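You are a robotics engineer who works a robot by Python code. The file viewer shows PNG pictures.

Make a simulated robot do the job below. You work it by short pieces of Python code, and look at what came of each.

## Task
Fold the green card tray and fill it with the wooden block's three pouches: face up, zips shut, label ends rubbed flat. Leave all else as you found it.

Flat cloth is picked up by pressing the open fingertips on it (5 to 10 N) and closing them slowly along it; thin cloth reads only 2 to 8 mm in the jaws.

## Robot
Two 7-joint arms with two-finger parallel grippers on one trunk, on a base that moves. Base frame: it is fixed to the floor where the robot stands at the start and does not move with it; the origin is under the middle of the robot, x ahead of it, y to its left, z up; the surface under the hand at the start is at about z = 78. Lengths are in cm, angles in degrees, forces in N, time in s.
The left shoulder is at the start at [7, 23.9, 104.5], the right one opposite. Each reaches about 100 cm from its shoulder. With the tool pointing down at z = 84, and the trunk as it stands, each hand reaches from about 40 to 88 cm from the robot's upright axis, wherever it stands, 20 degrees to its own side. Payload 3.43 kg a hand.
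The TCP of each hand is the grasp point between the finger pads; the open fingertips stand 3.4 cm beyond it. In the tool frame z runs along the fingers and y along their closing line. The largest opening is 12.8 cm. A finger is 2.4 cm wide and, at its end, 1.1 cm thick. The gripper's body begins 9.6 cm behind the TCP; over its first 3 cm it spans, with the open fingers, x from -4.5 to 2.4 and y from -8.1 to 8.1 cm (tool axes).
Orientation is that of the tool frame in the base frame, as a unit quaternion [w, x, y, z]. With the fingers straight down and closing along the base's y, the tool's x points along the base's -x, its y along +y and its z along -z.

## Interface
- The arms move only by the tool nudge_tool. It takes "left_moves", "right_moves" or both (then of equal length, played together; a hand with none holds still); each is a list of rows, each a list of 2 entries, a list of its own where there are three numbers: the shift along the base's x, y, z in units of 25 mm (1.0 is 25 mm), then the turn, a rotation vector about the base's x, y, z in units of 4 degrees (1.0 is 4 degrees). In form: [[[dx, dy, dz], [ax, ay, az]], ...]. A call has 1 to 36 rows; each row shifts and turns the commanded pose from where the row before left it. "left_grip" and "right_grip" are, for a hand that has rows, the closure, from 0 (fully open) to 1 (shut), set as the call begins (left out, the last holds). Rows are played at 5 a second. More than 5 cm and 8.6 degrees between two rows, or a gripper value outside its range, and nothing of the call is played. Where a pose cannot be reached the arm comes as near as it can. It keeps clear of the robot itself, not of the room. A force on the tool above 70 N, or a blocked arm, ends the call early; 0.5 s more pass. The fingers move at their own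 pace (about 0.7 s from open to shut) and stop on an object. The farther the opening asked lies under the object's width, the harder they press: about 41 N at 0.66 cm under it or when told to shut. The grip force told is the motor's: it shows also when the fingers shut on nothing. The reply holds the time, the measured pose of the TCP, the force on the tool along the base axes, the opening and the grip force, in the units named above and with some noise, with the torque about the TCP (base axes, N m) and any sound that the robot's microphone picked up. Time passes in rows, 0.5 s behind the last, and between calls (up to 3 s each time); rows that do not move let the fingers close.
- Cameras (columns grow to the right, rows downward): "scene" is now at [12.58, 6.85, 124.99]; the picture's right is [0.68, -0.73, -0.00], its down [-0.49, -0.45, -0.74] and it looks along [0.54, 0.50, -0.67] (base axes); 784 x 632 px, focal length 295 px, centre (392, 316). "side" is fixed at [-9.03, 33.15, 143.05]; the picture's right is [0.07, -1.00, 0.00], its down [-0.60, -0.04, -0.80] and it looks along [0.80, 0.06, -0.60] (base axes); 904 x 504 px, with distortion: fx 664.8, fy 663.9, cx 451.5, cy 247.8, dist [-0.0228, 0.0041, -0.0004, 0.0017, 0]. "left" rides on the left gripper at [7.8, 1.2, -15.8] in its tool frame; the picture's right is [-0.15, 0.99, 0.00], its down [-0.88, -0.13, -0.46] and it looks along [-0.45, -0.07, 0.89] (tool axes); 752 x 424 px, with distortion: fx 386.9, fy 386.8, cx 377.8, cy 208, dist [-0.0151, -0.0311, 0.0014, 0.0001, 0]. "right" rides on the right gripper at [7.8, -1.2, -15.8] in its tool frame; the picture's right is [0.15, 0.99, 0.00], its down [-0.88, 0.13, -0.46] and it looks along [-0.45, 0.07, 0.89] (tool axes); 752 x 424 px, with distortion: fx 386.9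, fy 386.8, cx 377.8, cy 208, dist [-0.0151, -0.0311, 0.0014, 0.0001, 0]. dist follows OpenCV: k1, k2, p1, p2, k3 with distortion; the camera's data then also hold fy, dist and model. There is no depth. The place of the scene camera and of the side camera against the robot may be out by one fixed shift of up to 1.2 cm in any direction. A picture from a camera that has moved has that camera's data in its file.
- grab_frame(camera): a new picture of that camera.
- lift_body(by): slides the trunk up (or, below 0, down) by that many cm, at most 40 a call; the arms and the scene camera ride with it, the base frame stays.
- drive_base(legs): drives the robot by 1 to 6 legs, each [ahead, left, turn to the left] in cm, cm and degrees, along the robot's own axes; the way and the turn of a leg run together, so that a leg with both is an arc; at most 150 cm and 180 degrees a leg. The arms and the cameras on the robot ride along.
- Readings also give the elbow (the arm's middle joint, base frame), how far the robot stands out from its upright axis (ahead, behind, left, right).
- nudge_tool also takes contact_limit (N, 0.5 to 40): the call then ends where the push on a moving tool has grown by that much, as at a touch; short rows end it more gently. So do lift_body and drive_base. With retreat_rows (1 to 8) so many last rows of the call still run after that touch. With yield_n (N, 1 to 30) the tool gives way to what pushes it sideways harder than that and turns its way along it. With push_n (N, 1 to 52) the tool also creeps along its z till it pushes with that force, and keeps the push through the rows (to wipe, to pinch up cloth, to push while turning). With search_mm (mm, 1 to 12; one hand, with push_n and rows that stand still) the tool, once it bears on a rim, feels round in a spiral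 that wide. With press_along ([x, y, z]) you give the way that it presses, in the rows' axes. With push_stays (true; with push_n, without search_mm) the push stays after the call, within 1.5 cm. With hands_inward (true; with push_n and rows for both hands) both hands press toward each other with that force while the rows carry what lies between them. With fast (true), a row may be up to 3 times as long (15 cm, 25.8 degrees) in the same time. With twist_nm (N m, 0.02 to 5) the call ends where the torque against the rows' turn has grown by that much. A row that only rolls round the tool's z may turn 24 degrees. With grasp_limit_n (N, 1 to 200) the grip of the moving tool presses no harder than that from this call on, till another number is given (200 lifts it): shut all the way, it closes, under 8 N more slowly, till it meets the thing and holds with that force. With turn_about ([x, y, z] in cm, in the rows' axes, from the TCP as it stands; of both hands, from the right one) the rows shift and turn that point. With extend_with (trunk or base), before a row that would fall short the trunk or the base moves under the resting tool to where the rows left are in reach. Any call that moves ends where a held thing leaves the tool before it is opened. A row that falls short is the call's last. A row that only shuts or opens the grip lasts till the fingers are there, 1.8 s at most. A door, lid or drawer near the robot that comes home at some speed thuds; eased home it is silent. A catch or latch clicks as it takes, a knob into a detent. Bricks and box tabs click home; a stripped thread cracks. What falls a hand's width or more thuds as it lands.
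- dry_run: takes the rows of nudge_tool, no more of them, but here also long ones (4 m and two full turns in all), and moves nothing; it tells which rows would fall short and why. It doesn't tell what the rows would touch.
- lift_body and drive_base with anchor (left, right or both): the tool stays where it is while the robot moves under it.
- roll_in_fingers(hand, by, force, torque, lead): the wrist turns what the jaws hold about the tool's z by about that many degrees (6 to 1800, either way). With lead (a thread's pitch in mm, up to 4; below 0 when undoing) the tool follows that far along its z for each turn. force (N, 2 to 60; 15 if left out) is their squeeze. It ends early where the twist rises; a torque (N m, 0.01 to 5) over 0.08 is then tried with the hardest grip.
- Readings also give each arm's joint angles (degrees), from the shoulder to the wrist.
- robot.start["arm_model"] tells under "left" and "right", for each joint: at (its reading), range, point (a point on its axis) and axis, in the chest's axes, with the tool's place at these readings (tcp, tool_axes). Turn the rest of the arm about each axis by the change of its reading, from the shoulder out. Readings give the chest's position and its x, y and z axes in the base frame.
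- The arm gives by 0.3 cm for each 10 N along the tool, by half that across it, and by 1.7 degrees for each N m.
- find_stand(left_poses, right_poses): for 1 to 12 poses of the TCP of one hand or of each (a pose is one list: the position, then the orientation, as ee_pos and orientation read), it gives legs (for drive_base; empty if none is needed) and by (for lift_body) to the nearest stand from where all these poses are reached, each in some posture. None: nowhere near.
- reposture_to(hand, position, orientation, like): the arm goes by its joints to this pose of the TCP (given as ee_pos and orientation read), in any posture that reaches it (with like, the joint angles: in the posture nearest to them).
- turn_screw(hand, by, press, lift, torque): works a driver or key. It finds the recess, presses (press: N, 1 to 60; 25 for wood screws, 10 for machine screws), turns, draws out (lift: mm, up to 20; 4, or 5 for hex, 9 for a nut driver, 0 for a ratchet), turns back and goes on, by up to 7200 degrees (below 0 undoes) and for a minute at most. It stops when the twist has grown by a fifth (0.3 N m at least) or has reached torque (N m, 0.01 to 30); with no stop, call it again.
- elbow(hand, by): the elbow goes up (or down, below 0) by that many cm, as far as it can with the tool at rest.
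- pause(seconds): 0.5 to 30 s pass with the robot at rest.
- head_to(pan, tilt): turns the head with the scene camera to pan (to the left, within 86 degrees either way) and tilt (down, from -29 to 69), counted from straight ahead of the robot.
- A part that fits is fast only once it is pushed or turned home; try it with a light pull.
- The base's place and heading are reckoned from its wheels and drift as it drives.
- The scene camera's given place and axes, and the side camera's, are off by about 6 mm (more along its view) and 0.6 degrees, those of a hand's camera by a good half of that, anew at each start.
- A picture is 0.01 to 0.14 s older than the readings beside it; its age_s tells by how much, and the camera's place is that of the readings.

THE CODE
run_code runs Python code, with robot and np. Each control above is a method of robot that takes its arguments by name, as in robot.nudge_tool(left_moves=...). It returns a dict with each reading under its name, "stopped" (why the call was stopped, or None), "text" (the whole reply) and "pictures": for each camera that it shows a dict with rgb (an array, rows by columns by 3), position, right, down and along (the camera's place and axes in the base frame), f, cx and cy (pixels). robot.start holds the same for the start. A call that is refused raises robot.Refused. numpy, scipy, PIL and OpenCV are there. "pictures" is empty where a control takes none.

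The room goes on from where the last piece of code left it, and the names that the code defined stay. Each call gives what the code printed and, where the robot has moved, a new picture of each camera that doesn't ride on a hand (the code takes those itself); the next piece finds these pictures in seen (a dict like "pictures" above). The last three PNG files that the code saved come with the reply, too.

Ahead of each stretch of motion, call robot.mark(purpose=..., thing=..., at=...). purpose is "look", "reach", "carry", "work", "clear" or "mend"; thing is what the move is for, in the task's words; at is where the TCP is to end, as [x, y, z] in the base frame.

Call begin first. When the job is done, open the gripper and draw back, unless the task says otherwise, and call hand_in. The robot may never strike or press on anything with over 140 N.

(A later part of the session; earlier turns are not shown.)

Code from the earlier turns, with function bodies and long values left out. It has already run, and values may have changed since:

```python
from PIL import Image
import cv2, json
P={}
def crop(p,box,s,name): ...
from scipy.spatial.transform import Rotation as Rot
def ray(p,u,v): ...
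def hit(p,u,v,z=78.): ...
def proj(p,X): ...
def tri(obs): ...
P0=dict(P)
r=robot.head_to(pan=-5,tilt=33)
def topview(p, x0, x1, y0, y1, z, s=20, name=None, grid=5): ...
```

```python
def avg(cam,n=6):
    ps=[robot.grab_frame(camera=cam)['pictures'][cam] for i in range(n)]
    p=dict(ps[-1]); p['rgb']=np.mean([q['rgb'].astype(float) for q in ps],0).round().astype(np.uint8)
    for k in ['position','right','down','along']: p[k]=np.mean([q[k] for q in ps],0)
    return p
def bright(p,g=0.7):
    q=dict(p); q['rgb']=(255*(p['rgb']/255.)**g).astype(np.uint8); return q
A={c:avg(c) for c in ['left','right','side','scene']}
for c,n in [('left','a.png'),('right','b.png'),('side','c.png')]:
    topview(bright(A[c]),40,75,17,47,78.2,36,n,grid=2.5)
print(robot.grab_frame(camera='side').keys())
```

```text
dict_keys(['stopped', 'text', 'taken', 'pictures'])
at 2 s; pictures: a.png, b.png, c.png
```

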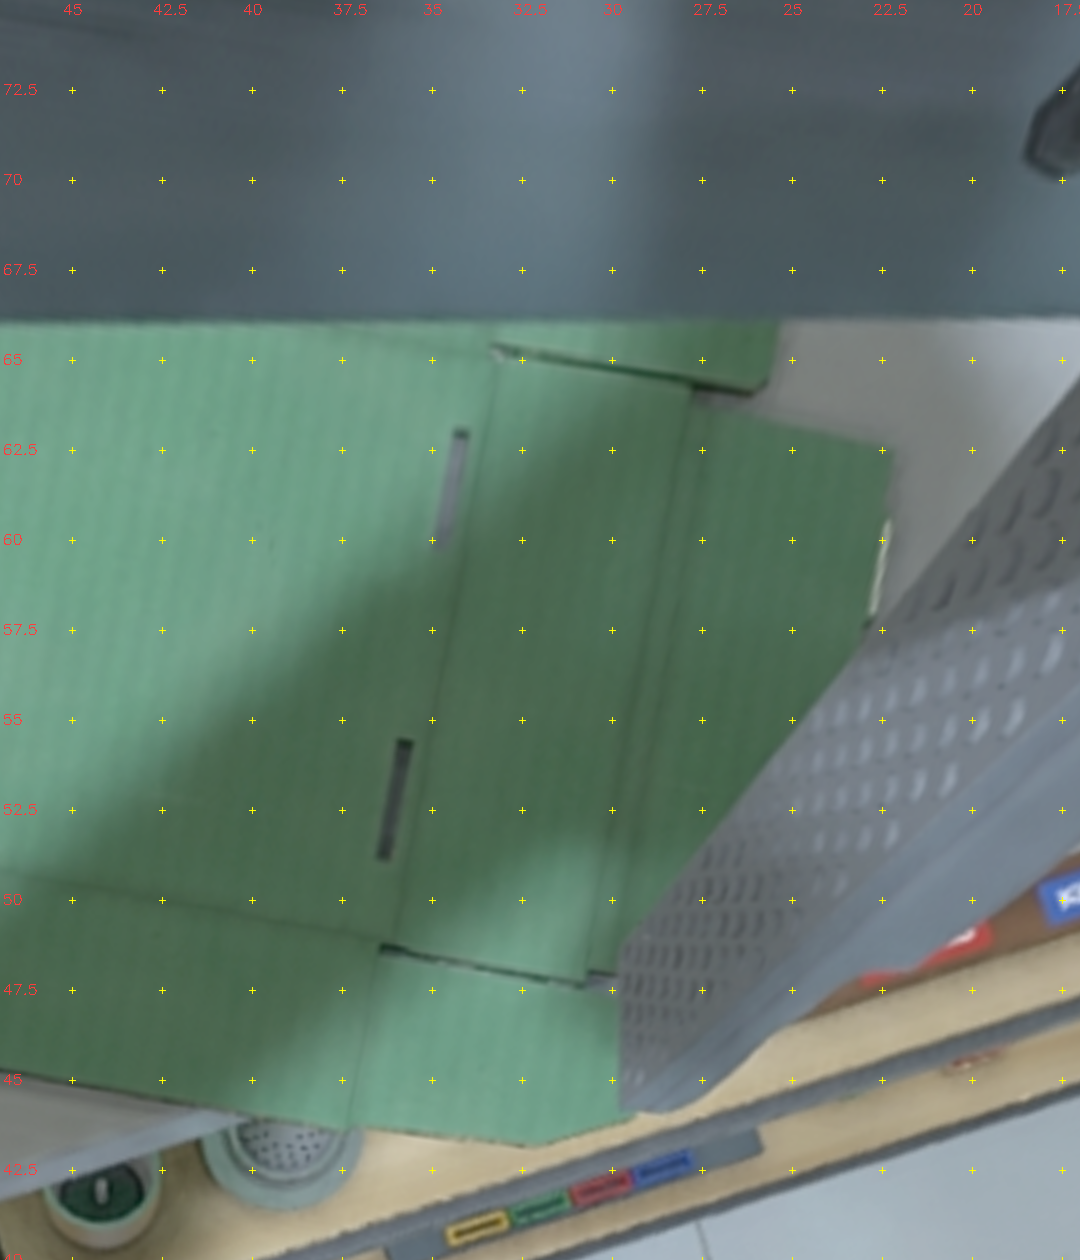

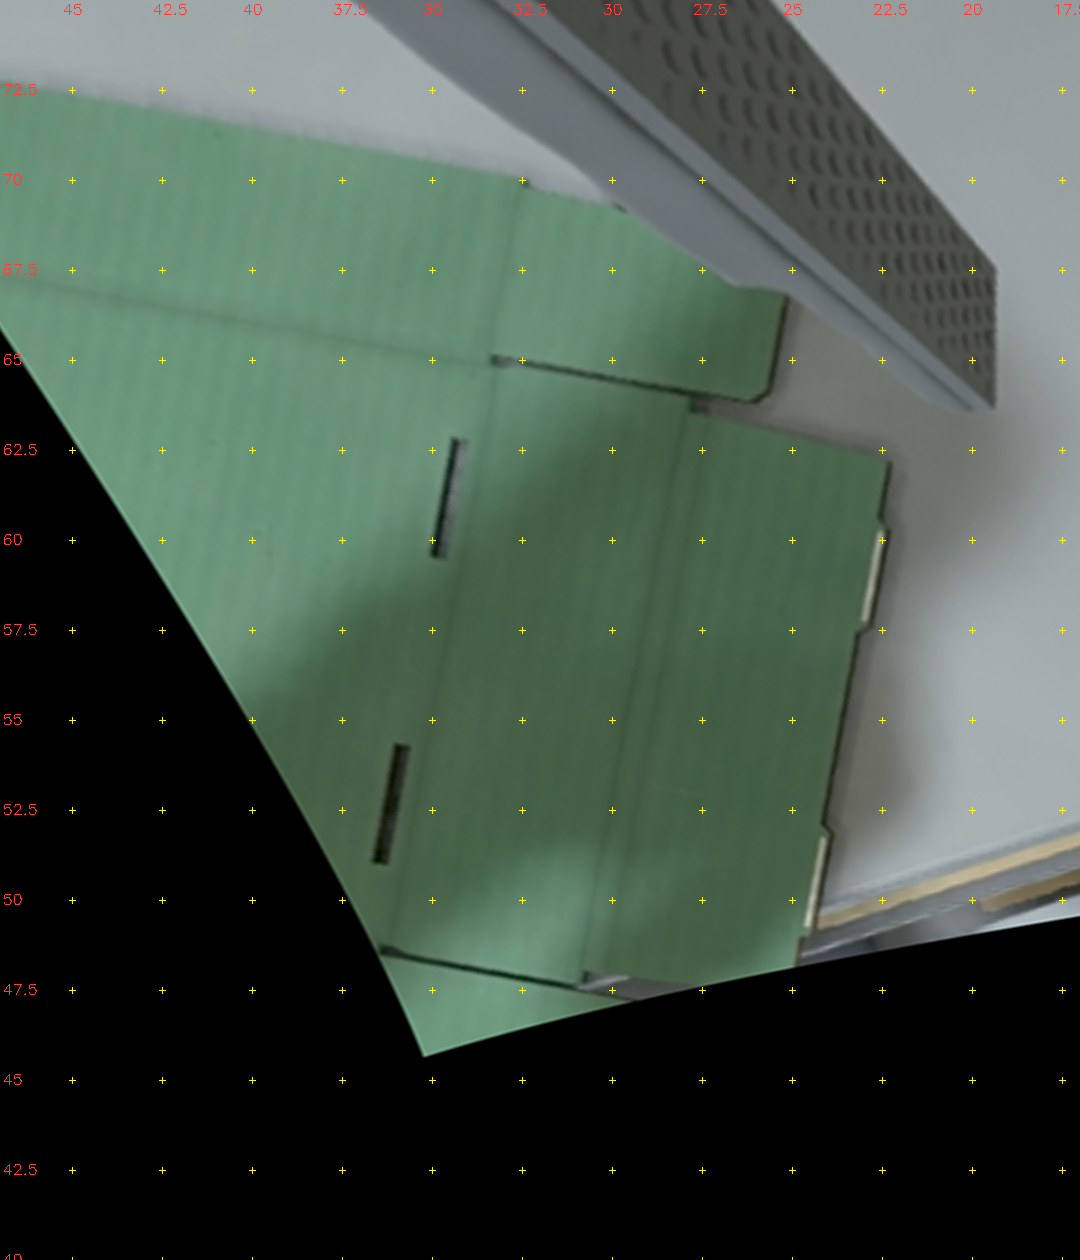

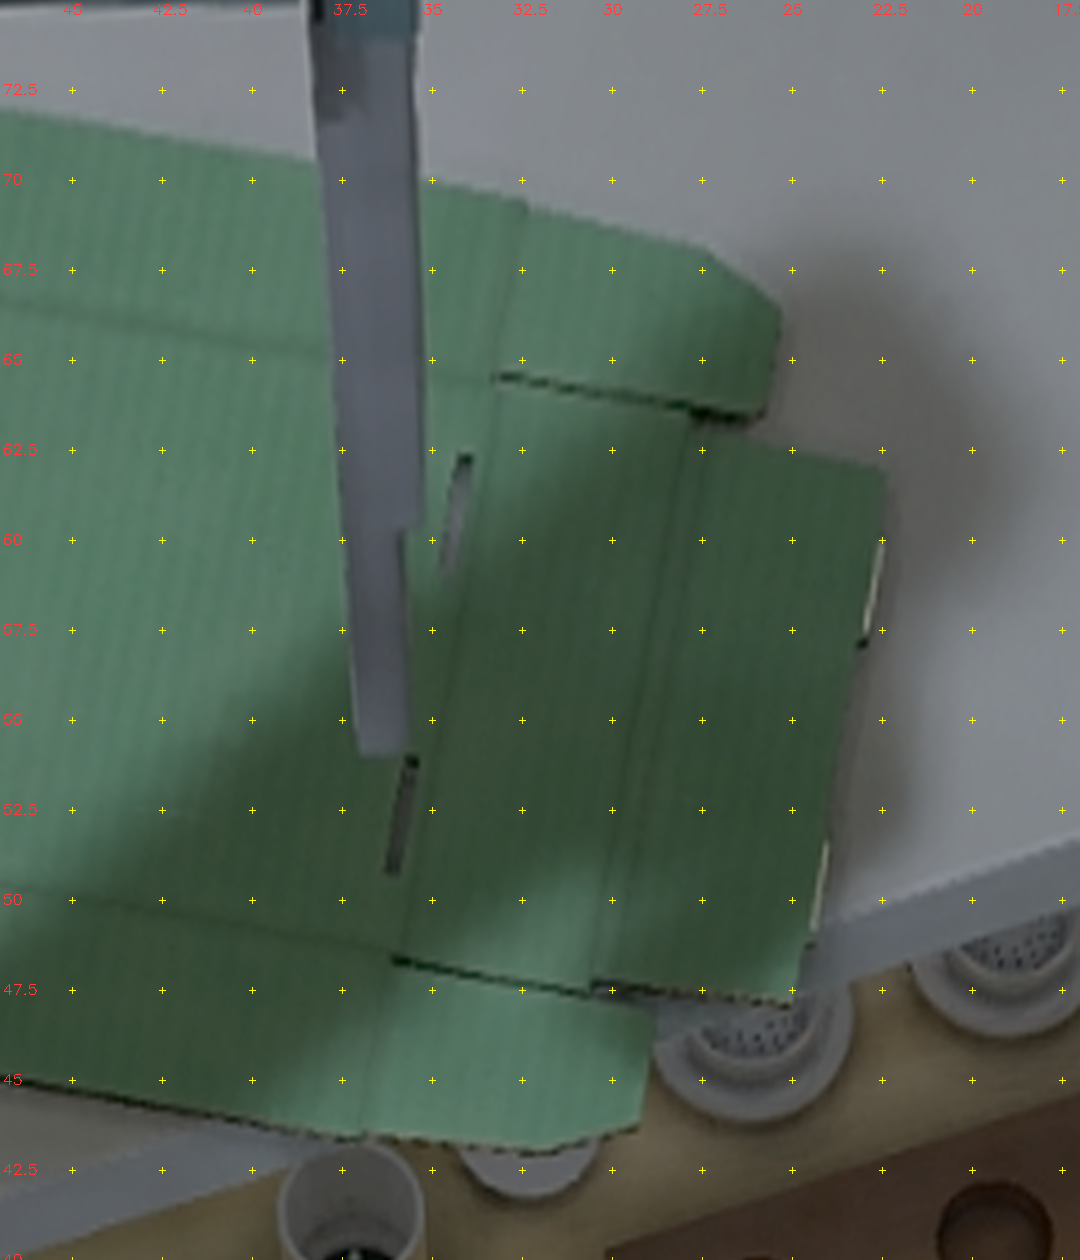

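```python
topview(bright(A['side']),42,78,48,76,78.2,36,'a.png',grid=2.5)
topview(bright(A['left']),34,70,48,76,78.2,36,'b.png',grid=2.5)
s0=P0['scene']; s1=A['scene']
print('floor-wall right',hit(s1,497,487,0),hit(s1,600,600,0),hit(s1,545,535,0))
print('legs',hit(s1,492,480,0),hit(s0,343,440,0),hit(s0,668,602,0))
print('table right front corner',hit(s1,520,362,78))
# wooden table: corner of Toraja pouch seen by left and side
print(tri([(A['left'],667,127),(A['side'],203,337)]), tri([(A['left'],678,220),(A['side'],203,337)]))
for z in (70,73,76): print(z,hit(s0,225,355,z),hit(s0,322,275,z),hit(s0,0,290,z),hit(A['left'],650,0,z),hit(A['left'],668,110,z))
crop(s0,(0,170,400,470),3.5,'c.png')
```

```text
floor-wall right [ 75.47 -49.95   0.  ] [ 38.96 -69.21   0.  ] [ 57.39 -60.98   0.  ]
legs [ 78.44 -48.94   0.  ] [41.17 62.18  0.  ] [ 75.62 -49.17   0.  ]
table right front corner [ 66.77 -36.41  78.  ]
(array([41.05, 63.05, 90.02]), [1.54, 1.54]) (array([56.26, 73.67, 76.28]), [0.68, 0.68])
70 [19.41 68.35 70.  ] [56.36 78.64 70.  ] [-15.93 145.08  70.  ] [33.82 71.71 70.  ] [45.86 75.44 70.  ]
73 [19.03 64.99 73.  ] [53.97 74.73 73.  ] [-14.37 137.54  73.  ] [33.66 69.8  73.  ] [44.88 73.28 73.  ]
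76 [18.66 61.64 76.  ] [51.58 70.81 76.  ] [-12.82 130.    76.  ] [33.5 67.9 76. ] [43.9  71.12 76.  ]
at 2 s; pictures: a.png, b.png, c.png
```

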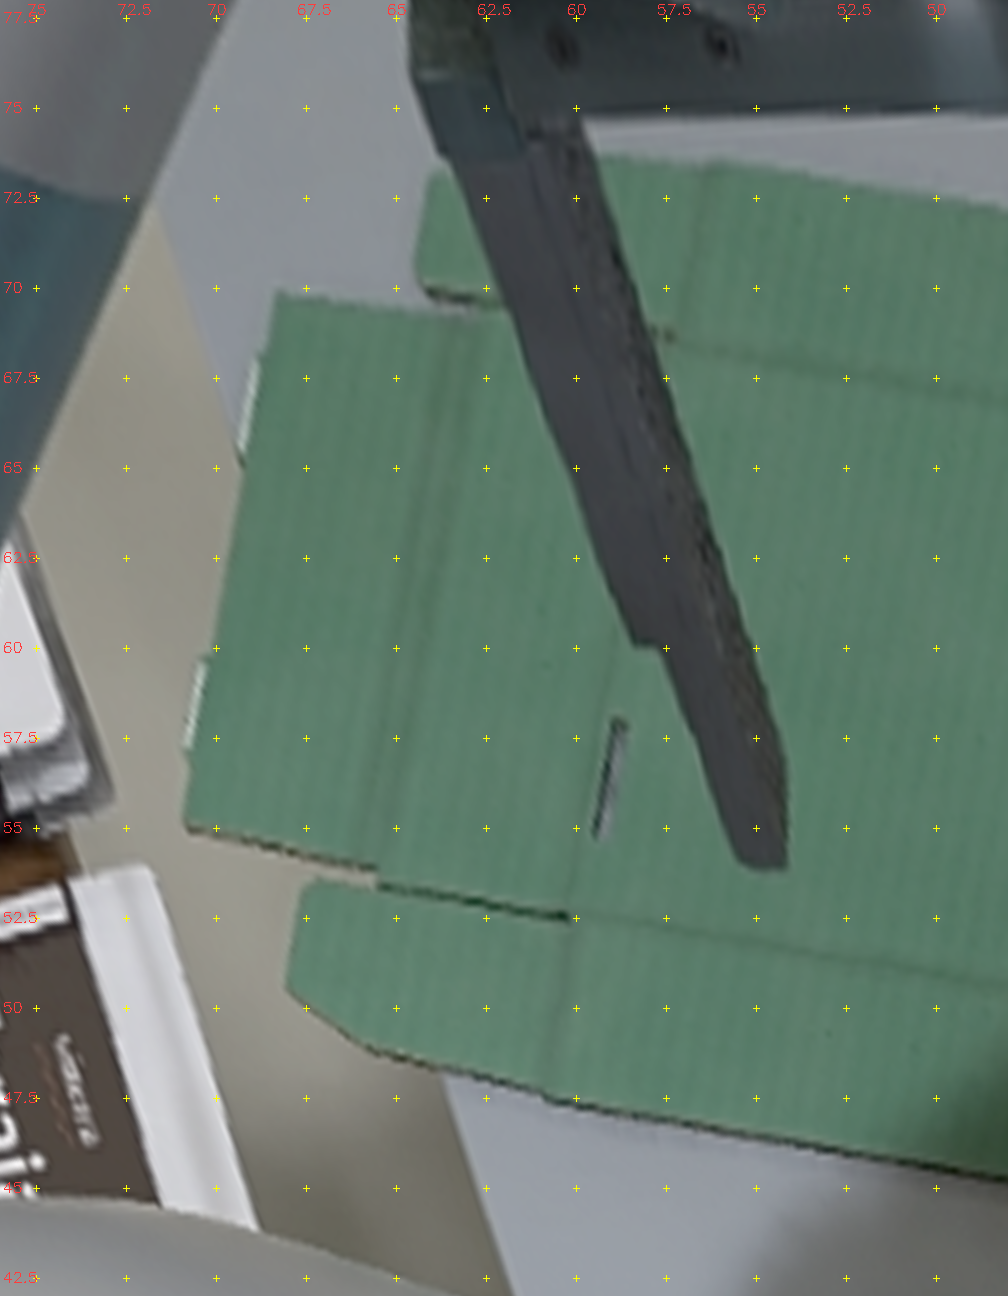

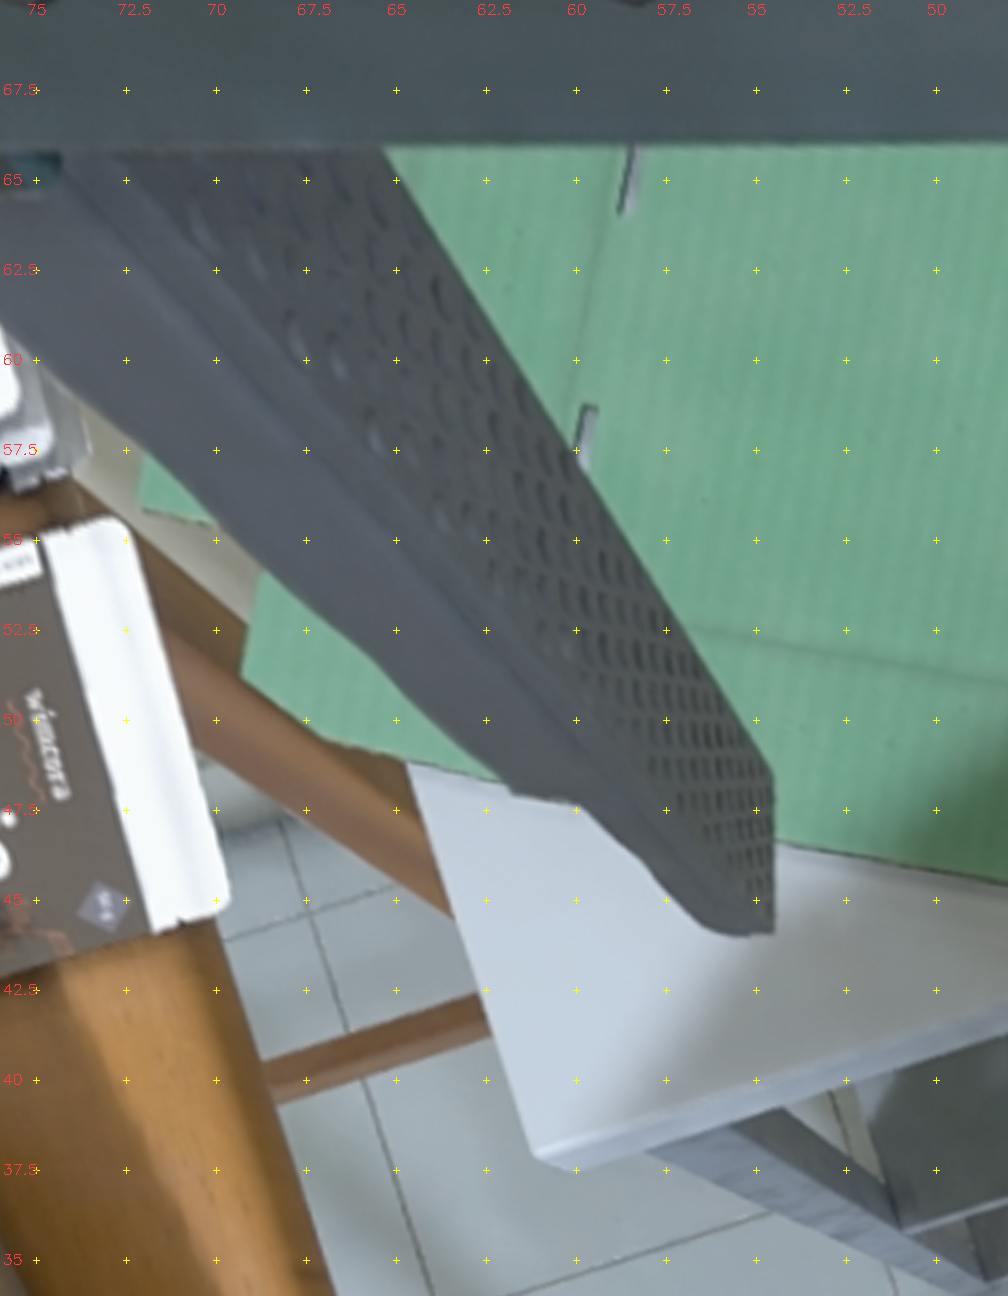

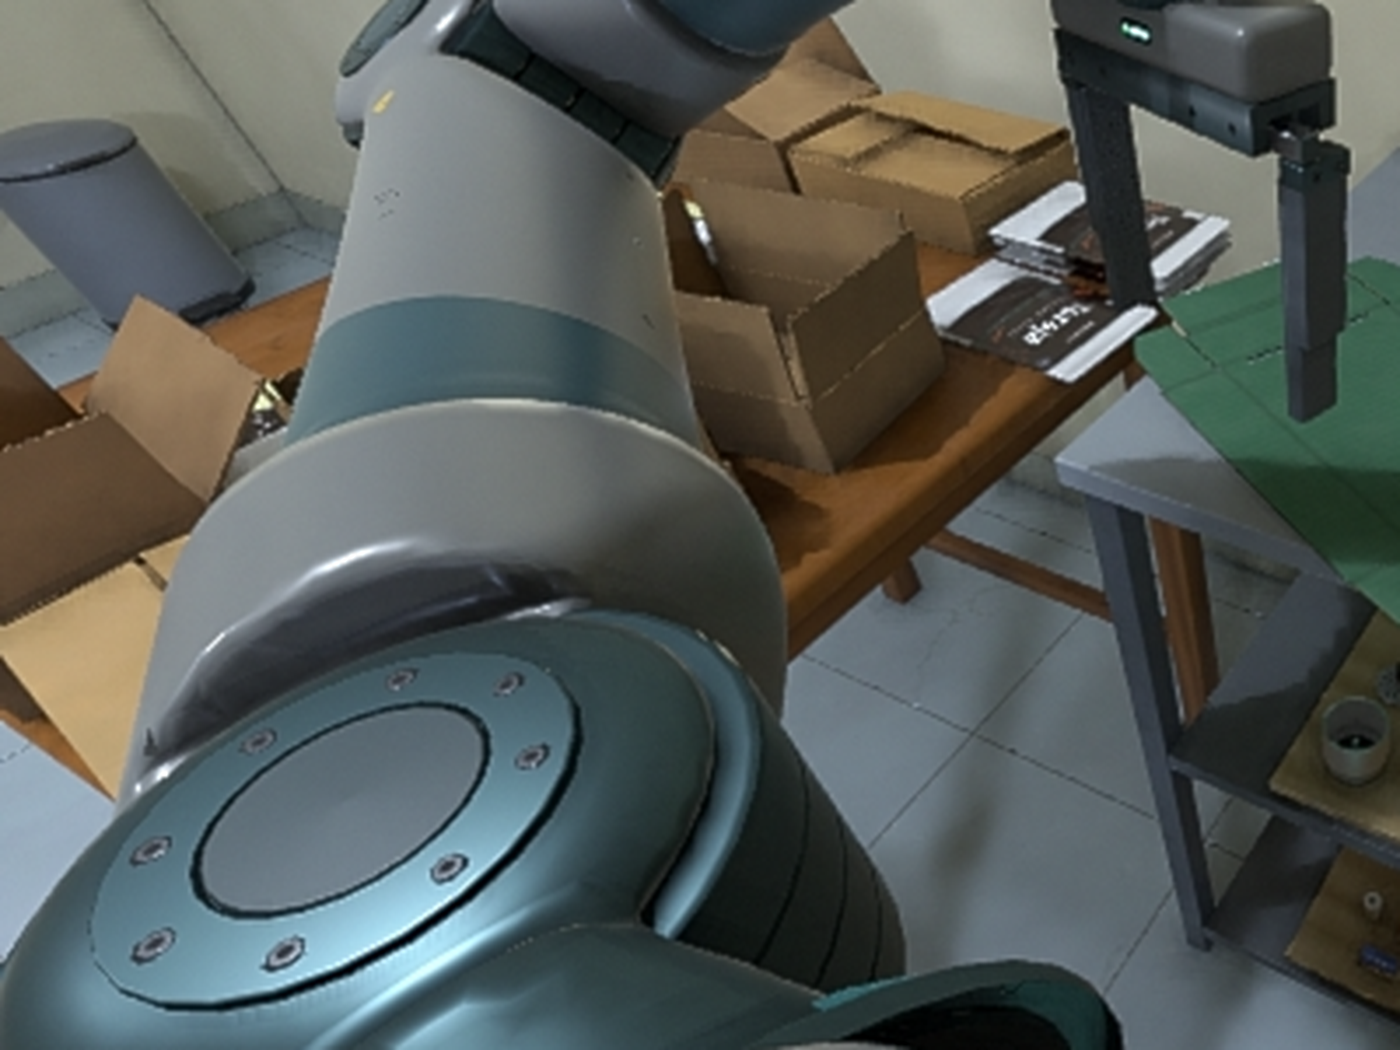

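```python
from scipy.optimize import least_squares
AM=robot.start['arm_model']
def fk(h,q,pts=False):
    m=AM[h]; R=np.eye(3); t=np.zeros(3); out=[]
    for i in range(7):
        a=np.array(m['axis'][i]);a/=np.linalg.norm(a);p=np.array(m['point'][i])
        out.append(R@p+t)
        Ri=Rot.from_rotvec(a*np.radians(q[i]-m['at'][i])).as_matrix()
        t=t+R@(p-Ri@p);R=R@Ri
    T=R@np.array(m['tcp'])+t; Rt=R@np.array(m['tool_axes']).T
    return (T,Rt,np.array(out)) if pts else (T,Rt)
def Rz(a): return Rot.from_euler('z',a,degrees=True).as_matrix()
def rv(ax,a): ax=np.array(ax,float); return Rot.from_rotvec(ax/np.linalg.norm(ax)*np.radians(a)).as_matrix()
DOWN=np.diag([-1.,1,-1])
def ik(h,pos,R,stand,q0,w=0.02):
    x,y,hd,zc=stand; B=Rz(hd); pl=B.T@(np.array(pos)-[x,y,zc]); Rl=B.T@R
    rg=np.array(AM[h]['range']); lo,hi=rg[:,0]+1,rg[:,1]-1; q0=np.clip(q0,lo+.01,hi-.01)
    def f(q):
        T,Rt=fk(h,q)
        return np.r_[T-pl,30*Rot.from_matrix(Rt@Rl.T).as_rotvec(),w*0.1*(q-q0),0.02*np.maximum(0,20-np.minimum(q-lo,hi-q))]
    s=least_squares(f,q0,bounds=(lo,hi)); e=np.linalg.norm(f(s.x)[:6])
    T,Rt,pp=fk(h,s.x,True)
    return s.x,e,float(np.min(np.minimum(s.x-lo,hi-s.x))),B@pp[3]+[x,y,zc]
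ang=-9.9
U=Rz(ang)@[1,0,0];V=Rz(ang)@[0,1,0];Z=np.array([0,0,1.])
C=np.array([56.9,34.6,0])+V*12.4; C[2]=78.0; print(C)
def W(u,v,z): return C+U*u+V*v+Z*z
qL=np.array(robot.start['left_joint angles']);qR=np.array(robot.start['right_joint angles'])
# yaw 0: camera toward the robot, closing along V; +90: camera to -V ; -90: camera to +V
tests=[('left',W(0,8,3.6),ang-90),('left',W(0,22,3.6),ang),('left',W(0,10,8),ang),('left',W(7,17,5),ang-90),
       ('right',W(8,-6,3.4),ang+90),('right',W(-8,-6,3.4),ang+90),('right',W(0,-18,3.4),ang),('right',W(0,-10,8),ang),('right',W(0,-7,3.6),ang+90)]
for stand in [(0,0,30,118),(8,10,25,118),(8,14,20,118),(10,14,30,118),(8,14,20,125),(5,20,15,118)]:
    print(stand)
    for h,p,yw in tests:
        q,e,mg,el=ik(h,p,Rz(yw)@DOWN,stand,qL if h=='left' else qR)
        print('  ',h,p,round(yw),q.round(),round(e,2),round(mg),el.round())
```

```text
[59.03 46.82 78.  ]
(0, 0, 30, 118)
   left [60.41 54.7  81.6 ] -100 [  79.   12.  -86.   38.   82.  -82. -103.] 0.01 32 [ 27.  50. 110.]
   left [62.81 68.49 81.6 ] -10 [ 80.   7. -81.  10.  80. -76. -37.] 5.04 7 [ 29.  47. 111.]
   left [60.75 56.67 86.  ] -10 [ 82.  11. -84.  35.  82. -86. -16.] 0.01 28 [ 28.  50. 112.]
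   left [68.85 62.36 83.  ] -100 [  81.    2.  -86.   10.   85.  -75. -121.] 6.56 7 [ 32.  43. 112.]
   right [65.88 39.53 81.4 ] 80 [ 78.  -7. -84.  29.  77. -83. -14.] 0.02 15 [ 49.  10. 110.]
   right [50.12 42.28 81.4 ] 80 [ 75.  -4. -85.  61.  74. -88.  15.] 0.0 18 [ 50.   9. 107.]
   right [55.94 29.08 81.4 ] -10 [ 69.  15. -78.  84.  69. -94. 106.] 0.0 20 [ 56.  -5. 104.]
   right [57.31 36.96 86.  ] -10 [ 76.   4. -78.  66.  72. -94. 100.] 0.0 20 [ 54.   3. 108.]
   right [57.83 39.92 81.6 ] 80 [ 74.  -1. -81.  54.  72. -88.   4.] 0.0 21 [ 51.   7. 107.]
(8, 10, 25, 118)
   left [60.41 54.7  81.6 ] -100 [ 75.  31. -86.  84.  78. -85. -72.] 0.0 29 [ 29.  68. 109.]
   left [62.81 68.49 81.6 ] -10 [ 75.  32. -82.  61.  79. -84.  -5.] 0.0 30 [ 29.  68. 109.]
   left [60.75 56.67 86.  ] -10 [ 76.  32. -81.  84.  79. -91.  16.] 0.0 23 [ 29.  68. 110.]
   left [68.85 62.36 83.  ] -100 [ 79.  21. -85.  53.  82. -84. -94.] 0.0 30 [ 35.  63. 111.]
   right [65.88 39.53 81.4 ] 80 [ 72.   8. -82.  74.  72. -91.   9.] 0.0 23 [ 63.   6. 106.]
   right [50.12 42.28 81.4 ] 80 [ 70.   2. -86.  90.  70. -94.  32.] 0.0 20 [ 60.  10. 104.]
   right [55.94 29.08 81.4 ] -10 [ 69.  21. -84. 107.  71. -94. 119.] 0.0 20 [ 64.  -4. 104.]
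   right [57.31 36.96 86.  ] -10 [ 76.  11. -84.  94.  76. -94. 117.] 0.0 20 [ 64.   4. 108.]
   right [57.83 39.92 81.6 ] 80 [ 71.   7. -83.  86.  71. -93.  22.] 0.0 21 [ 62.   6. 105.]
(8, 14, 20, 118)
   left [60.41 54.7  81.6 ] -100 [ 74.  36. -86.  92.  77. -85. -64.] 0.0 29 [ 31.  72. 109.]
   left [62.81 68.49 81.6 ] -10 [ 73.  39. -81.  74.  78. -85.   4.] 0.0 29 [ 30.  73. 109.]
   left [60.75 56.67 86.  ] -10 [ 75.  37. -79.  92.  78. -92.  23.] 0.0 22 [ 31.  73. 109.]
   left [68.85 62.36 83.  ] -100 [ 78.  29. -85.  65.  81. -85. -84.] 0.0 29 [ 36.  69. 110.]
   right [65.88 39.53 81.4 ] 80 [ 72.   7. -83.  76.  72. -91.   8.] 0.0 23 [ 62.   6. 106.]
   right [50.12 42.28 81.4 ] 80 [ 70.   1. -87.  94.  70. -94.  31.] 0.0 20 [ 60.  10. 104.]
   right [55.94 29.08 81.4 ] -10 [ 69.  20. -85. 109.  71. -94. 117.] 0.0 20 [ 63.  -4. 104.]
   right [57.31 36.96 86.  ] -10 [ 76.  10. -85.  96.  76. -94. 115.] 0.0 20 [ 63.   4. 108.]
   right [57.83 39.92 81.6 ] 80 [ 71.   6. -84.  89.  71. -93.  21.] 0.0 21 [ 61.   6. 105.]
(10, 14, 30, 118)
   left [60.41 54.7  81.6 ] -100 [ 76.  24. -88.  87.  78. -85. -67.] 0.0 29 [ 31.  70. 109.]
   left [62.81 68.49 81.6 ] -10 [ 75.  26. -83.  67.  78. -85.   0.] 0.0 29 [ 29.  71. 109.]
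   left [60.75 56.67 86.  ] -10 [ 76.  25. -82.  87.  78. -92.  20.] 0.0 22 [ 30.  71. 109.]
   left [68.85 62.36 83.  ] -100 [ 79.  16. -87.  57.  81. -85. -88.] 0.0 29 [ 35.  66. 110.]
   right [65.88 39.53 81.4 ] 80 [ 70.  20. -81.  90.  72. -92.  18.] 0.0 22 [ 68.   6. 105.]
   right [50.12 42.28 81.4 ] 80 [ 70.  11. -87. 104.  71. -94.  42.] 0.0 20 [ 65.  12. 104.]
   right [55.94 29.08 81.4 ] -10 [ 67.  31. -84. 119.  70. -94. 126.] 0.0 20 [ 68.  -2. 104.]
   right [57.31 36.96 86.  ] -10 [ 75.  22. -84. 108.  77. -94. 125.] 0.0 20 [ 69.   5. 108.]
   right [57.83 39.92 81.6 ] 80 [ 70.  18. -83. 100.  71. -94.  31.] 0.0 20 [ 67.   7. 104.]
(8, 14, 20, 125)
   left [60.41 54.7  81.6 ] -100 [ 70.  34. -90.  88.  74. -79. -65.] 0.0 35 [ 32.  71. 113.]
   left [62.81 68.49 81.6 ] -10 [ 69.  37. -82.  68.  76. -79.   2.] 0.0 35 [ 30.  72. 112.]
   left [60.75 56.67 86.  ] -10 [ 70.  36. -82.  89.  74. -86.  22.] 0.0 28 [ 31.  72. 113.]
   left [68.85 62.36 83.  ] -100 [ 73.  27. -87.  60.  79. -79. -86.] 0.0 35 [ 36.  67. 114.]
   right [65.88 39.53 81.4 ] 80 [ 68.   6. -86.  71.  69. -85.   6.] 0.0 28 [ 60.   6. 109.]
   right [50.12 42.28 81.4 ] 80 [ 66.   1. -92.  89.  66. -88.  29.] 0.0 23 [ 58.  10. 108.]
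   right [55.94 29.08 81.4 ] -10 [ 59.  19. -82. 104.  61. -94. 112.] 0.0 20 [ 60.  -4. 104.]
   right [57.31 36.96 86.  ] -10 [ 66.  10. -83.  93.  67. -94. 111.] 0.0 20 [ 61.   3. 108.]
   right [57.83 39.92 81.6 ] 80 [ 67.   6. -89.  84.  68. -87.  19.] 0.0 27 [ 60.   6. 108.]
(5, 20, 15, 118)
   left [60.41 54.7  81.6 ] -100 [ 74.  35. -86.  94.  77. -86. -57.] 0.0 28 [ 34.  75. 108.]
   left [62.81 68.49 81.6 ] -10 [ 72.  41. -80.  79.  78. -86.  12.] 0.0 28 [ 31.  78. 108.]
   left [60.75 56.67 86.  ] -10 [ 74.  37. -79.  94.  78. -92.  31.] 0.0 22 [ 33.  76. 109.]
   left [68.85 62.36 83.  ] -100 [ 77.  30. -85.  69.  80. -85. -77.] 0.0 29 [ 37.  73. 110.]
   right [65.88 39.53 81.4 ] 80 [ 73.   8. -83.  75.  72. -90.   2.] 0.0 24 [ 58.   7. 106.]
   right [50.12 42.28 81.4 ] 80 [ 70.   4. -87.  97.  71. -94.  26.] 0.0 20 [ 57.   9. 104.]
   right [55.94 29.08 81.4 ] -10 [ 69.  22. -84. 108.  71. -94. 109.] 0.0 20 [ 58.  -5. 104.]
   right [57.31 36.96 86.  ] -10 [ 76.  12. -84.  97.  76. -94. 108.] 0.0 20 [ 59.   3. 108.]
   right [57.83 39.92 81.6 ] 80 [ 71.   8. -85.  90.  72. -93.  15.] 0.0 21 [ 58.   6. 105.]
at 2 s; pictures: none, as the robot has not moved
```

```python
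S=A['side']
print('pouch sign TL',tri([(S,664,179.5),(s1,318.5,288),(s0,601,266)]))
print('pouch sign BL',tri([(S,676.5,329),(s1,338.5,387.5),(s0,558,373.5)]), hit(S,676.5,329), hit(A['right'],370,113))
print('pouch sign BR',hit(S,857,294), hit(A['right'],53,168), 'foot', hit(S,633,271.5),hit(A['right'],393,246))
print('tray sign TL',tri([(S,297,50),(s1,96,219),(s0,436,138)]))
print('tray sign TR',tri([(S,543,33),(s1,277,208),(s0,593,159)]))
print('tray sign BR',hit(S,557,206), 'BL',hit(s1,124,338),hit(s0,409,240))
# calibrate scene cam roughly: compare known points
for X,uv in [((60.3,6.4,78),(338.5,387.5)),((62.3,22.3,78.2),(265,382))]:
    print(proj(s1,X),uv)
```

```text
pouch sign TL (array([70.15,  9.84, 97.05]), [0.86, 1.26, 0.42])
pouch sign BL (array([60.1 ,  6.77, 78.77]), [0.64, 0.97, 0.42]) [60.02  6.45 78.  ] [59.85  6.54 78.  ]
pouch sign BR [ 69.37 -21.99  78.  ] [ 68.98 -22.02  78.  ] foot [72.48 10.65 78.  ] [72.71 10.66 78.  ]
tray sign TL (array([ 94.14,  64.87, 105.46]), [1.67, 1.48, 0.21])
tray sign TR (array([105.72,  24.9 , 104.72]), [1.32, 1.39, 0.08])
tray sign BR [90.12 21.35 78.  ] BL [84.93 65.42 78.  ] [82.12 63.49 78.  ]
[[340.54 393.91]] (338.5, 387.5)
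[[266.39 390.97]] (265, 382)
at 2 s; pictures: none, as the robot has not moved
```

```python
LAST={}
def upd(r):
    global LAST
    if 'left_ee_pos' in r: LAST=r
    return r
def show(r=None):
    r=r or LAST
    print('t',r['clock'],'stopped',r['stopped'])
    for h in ('left','right'):
        print(' ',h,r[h+'_ee_pos'],r[h+'_orientation'],'F',r[h+'_contact_force'],'T',r[h+'_torque'],'w',r[h+'_gripper_width'],'g',r[h+'_grip_force'],'q',np.round(r[h+'_joint angles']),'el',np.round(r[h+'_elbow']))
    known=('clock','left_','right_','trunk travel','robot x','stands out','chest','head pan')
    for l in r['text'].split('\n'):
        if not l.startswith(known): print('  >',l)
robot.mark(purpose='reach',thing='green card tray blank',at=[60.6,41.1,113])
upd(robot.lift_body(by=18)); show()
upd(robot.drive_base(legs=[[10,10,22]])); show(); print(LAST['robot x, y, heading'],LAST['chest position'])
B1={c:avg(c,3) for c in ['left','right']}
Image.fromarray(np.vstack([B1['left']['rgb'],B1['right']['rgb']])).resize((1128,1272),Image.LANCZOS).save('a.png')
```

```text
t 4.3 stopped None
  left [39.22, 42.44, 116.06] [-0.001, 0.0, 1.0, -0.001] F [-0.6, 0.5, 1.0] T [0.02, 0.0, 0.03] w 12.79 g 0.1 q [  91.   77.  -58.  127.  112. -116.   56.] el [ 19.  65. 124.]
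  right [59.86, 7.19, 112.82] [-0.001, 0.0, 1.0, -0.001] F [-0.2, -1.4, 0.1] T [0.01, 0.01, 0.01] w 12.81 g 0.0 q [  88.    2.  -64.   81.   84. -116.   78.] el [ 50. -22. 122.]
t 6.4 stopped None
  left [27.91, 65.87, 116.03] [-0.002, -0.192, 0.981, -0.001] F [-0.1, 0.6, -0.2] T [-0.01, -0.02, -0.02] w 12.79 g 0.1 q [  91.   77.  -58.  127.  112. -116.   56.] el [  1.  79. 124.]
  right [60.3, 40.86, 112.86] [-0.001, -0.19, 0.982, -0.002] F [-0.6, 0.5, 0.3] T [-0.04, -0.01, -0.03] w 12.81 g 0.1 q [  88.    2.  -64.   81.   84. -116.   78.] el [ 62.  10. 123.]
[7.86, 11.66, 21.9] [7.8, 12.24, 122.15]
at 6 s; pictures: scene, side, a.png
```

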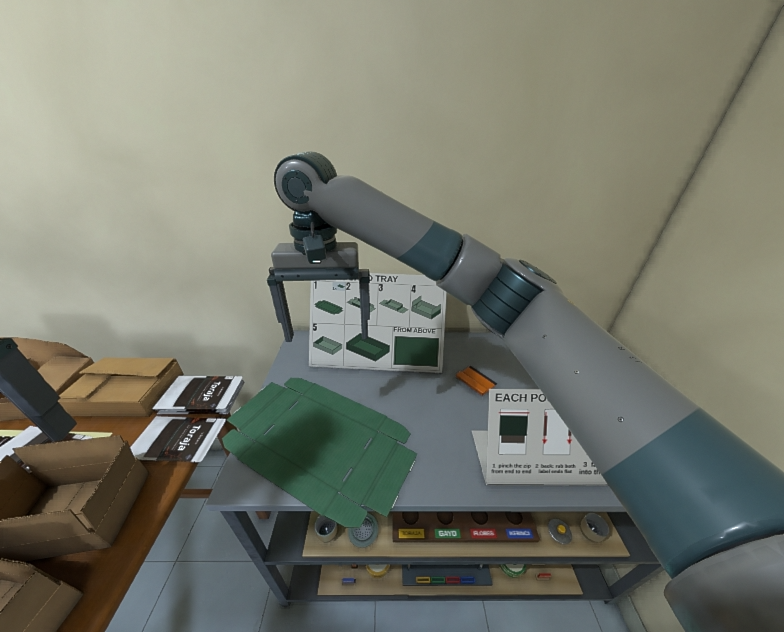

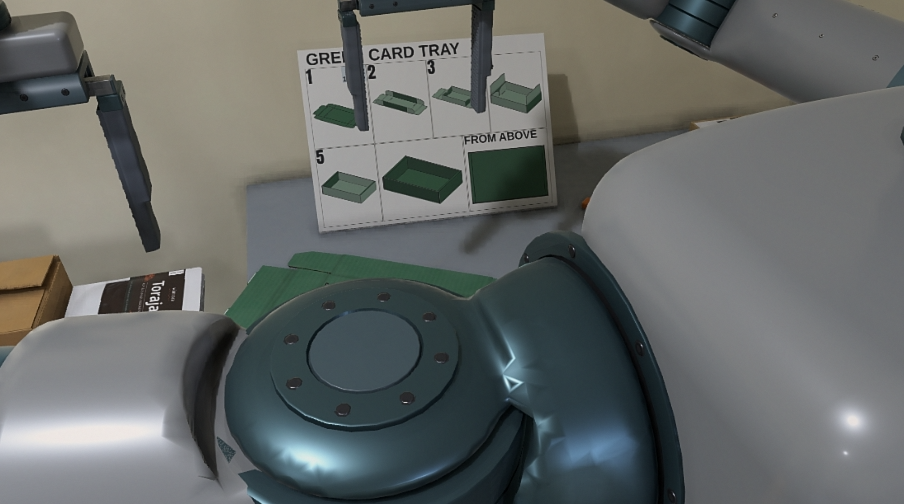

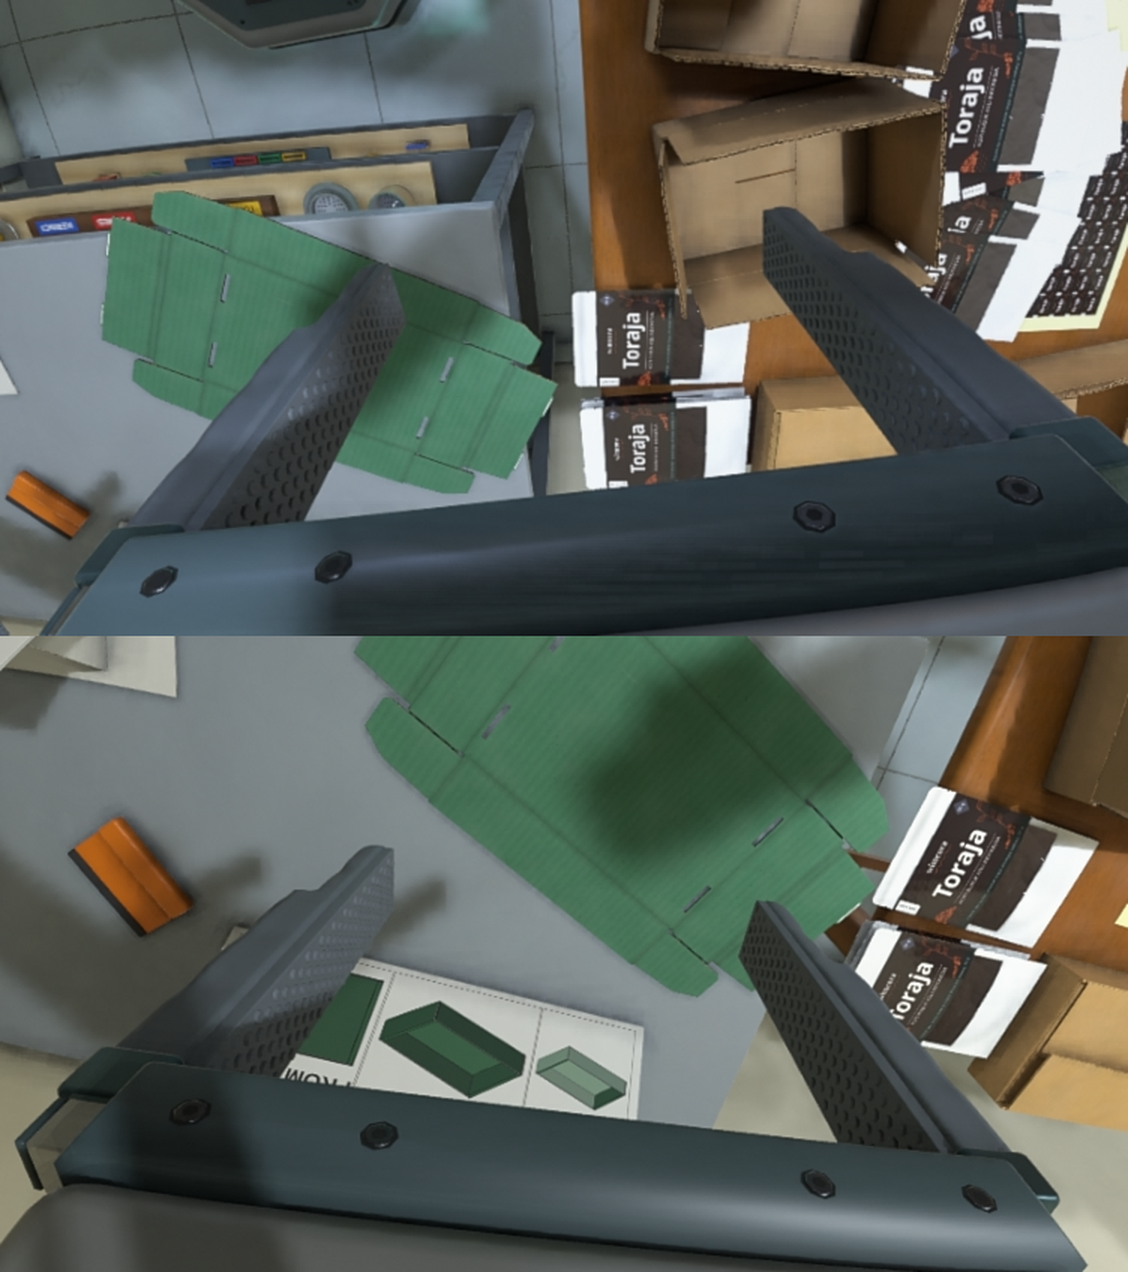

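```python
def Rq(q): return Rot.from_quat([q[1],q[2],q[3],q[0]]).as_matrix()
def pose(h): return np.array(LAST[h+'_ee_pos'],float),Rq(LAST[h+'_orientation'])
CMD={}
def sync(h): CMD[h]=pose(h)
sync('left');sync('right')
def dense(start,wps,rnd=0.0):
    # polyline through wps [(p,R)], corners rounded by rnd cm
    pts=[start]+[(np.array(p,float),R) for p,R in wps]
    def mix(a,b,t): return (a[0]+(b[0]-a[0])*t, Rot.from_rotvec(t*Rot.from_matrix(b[1]@a[1].T).as_rotvec()).as_matrix()@a[1])
    out=[pts[0]]; cur=pts[0]
    for i in range(1,len(pts)):
        a,b=pts[i-1],pts[i]
        if rnd>0 and i<len(pts)-1:
            c=pts[i+1]; l1=np.linalg.norm(b[0]-a[0]);l2=np.linalg.norm(c[0]-b[0])
            p=mix(b,a,min(.45,rnd/max(l1,1e-6)));q=mix(b,c,min(.45,rnd/max(l2,1e-6)))
            out+=[mix(cur,p,t) for t in np.linspace(0,1,21)[1:]]
            out+=[mix(mix(p,b,t),mix(b,q,t),t) for t in np.linspace(0,1,13)[1:]]; cur=q
        else:
            out+=[mix(cur,b,t) for t in np.linspace(0,1,21)[1:]]; cur=b
    return out,mix
def plan(h,wps,v=4.0,w=7.5,n=None,rnd=0.0,ease=True):
    D,mix=dense(CMD[h],wps,rnd)
    c=[0]
    for a,b in zip(D[:-1],D[1:]):
        c.append(c[-1]+max(np.linalg.norm(b[0]-a[0])/v,np.degrees(Rot.from_matrix(b[1]@a[1].T).magnitude())/w)+1e-9)
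    c=np.array(c)
    if n is None: n=max(1,int(np.ceil(c[-1]+(1.0 if ease and c[-1]>2 else 0))))
    wt=np.ones(n)
    if ease and n>3: wt[0]=wt[-1]=.5
    s=np.cumsum(wt)/wt.sum()*c[-1]; out=[]
    for x in s:
        i=min(max(np.searchsorted(c,x),1),len(c)-1); out.append(mix(D[i-1],D[i],min(1,(x-c[i-1])/(c[i]-c[i-1]))))
    return out
def rows(h,ps):
    cur=CMD[h];out=[]
    for p,R in ps:
        out.append([((p-cur[0])/2.5).tolist(),(np.degrees(Rot.from_matrix(R@cur[1].T).as_rotvec())/4).tolist()]);cur=(p,R)
    return out
def grip(w): return float(np.clip(1-w/12.8,0,1))
def play(L=None,R=None,lw=None,rw=None,hold=0,dry=False,quiet=False,**kw):
    a={}
    n=max(len(x) for x in (L,R) if x is not None)+hold
    for h,ps,wd in (('left',L,lw),('right',R,rw)):
        if ps is None: continue
        ps=list(ps)+[ps[-1]]*(n-len(ps)); a[h+'_moves']=rows(h,ps)
        if wd is not None and not dry: a[h+'_grip']=grip(wd)
    if dry:
        print(robot.dry_run(**a)['text']); return
    r=upd(robot.nudge_tool(**a,**kw))
    for h,ps in (('left',L),('right',R)):
        if ps is None: continue
        CMD[h]=ps[-1]
        if r['stopped'] or 'push_n' in kw or 'yield_n' in kw: sync(h)
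    if not quiet: show(r)
    return r
def go(L=None,R=None,v=4.0,w=7.5,rnd=0.0,**kw):
    n=max(len(plan(h,x,v,w,None,rnd)) for h,x in (('left',L),('right',R)) if x is not None)
    return play(plan('left',L,v,w,n,rnd) if L is not None else None,plan('right',R,v,w,n,rnd) if R is not None else None,**kw)
def snap(name='a.png',cams=('left','right'),n=3,g=0.8,s=1.5):
    o={c:avg(c,n) for c in cams}
    im=np.vstack([bright(o[c],g)['rgb'] for c in cams]); Image.fromarray(im).resize((int(im.shape[1]*s),int(im.shape[0]*s)),Image.LANCZOS).save(name); return o
RLh=Rz(ang-90)@DOWN; RRh=Rz(ang+90)@DOWN
print(RLh[:,0],RRh[:,0])
Lw=[(W(0,9,15),RLh)];Rw=[(W(9,-6,15),RRh)]
go(Lw,Rw,dry=True)
```

```text
[0.17 0.99 0.  ] [-0.17 -0.99  0.  ]
every row is in reach
at 6 s; pictures: scene, side
```

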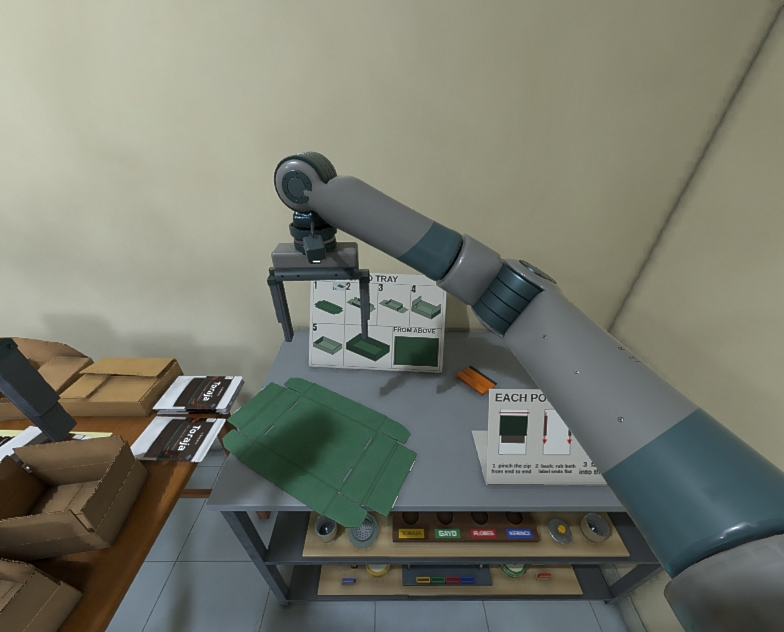

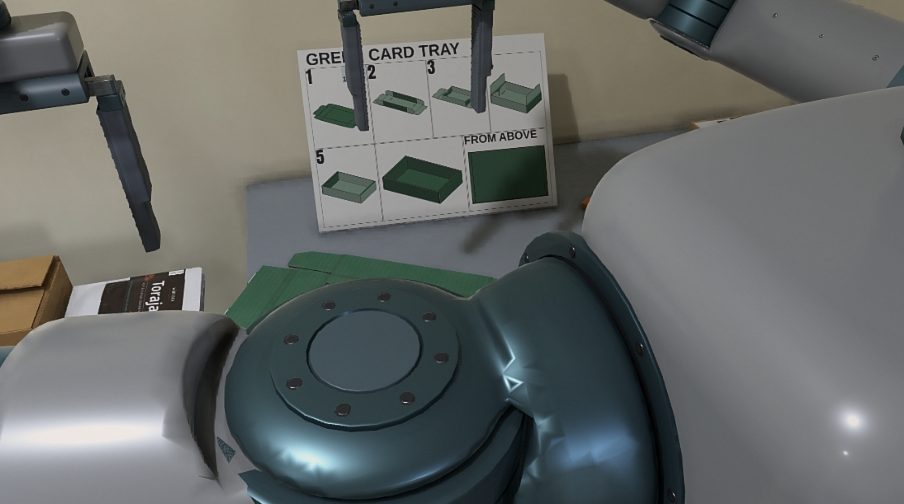

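```python
robot.mark(purpose='reach',thing='green card tray blank',at=W(9,-6,15).tolist())
go(Lw,Rw,lw=6,rw=8)
B2=snap()
```

```text
t 11.2 stopped None
  left [60.43, 55.29, 93.04] [0.001, 0.766, 0.642, -0.004] F [0.4, -0.5, -0.5] T [0.01, -0.02, 0.0] w 5.97 g 0.1 q [ 76.  35. -76.  92.  79. -96. -67.] el [ 30.  71. 114.]
  right [66.72, 39.13, 93.23] [0.0, -0.643, 0.766, -0.001] F [0.1, 0.1, 0.2] T [0.0, 0.0, 0.0] w 7.98 g 0.1 q [ 81.   8. -83.  78.  80. -93.  10.] el [ 63.   5. 116.]
  > left joints allow a turn about the tool's z of: [100.0, -240.0]
  > right joints allow a turn about the tool's z of: [170.0, -180.0]
at 11 s; pictures: scene, side, a.png
```

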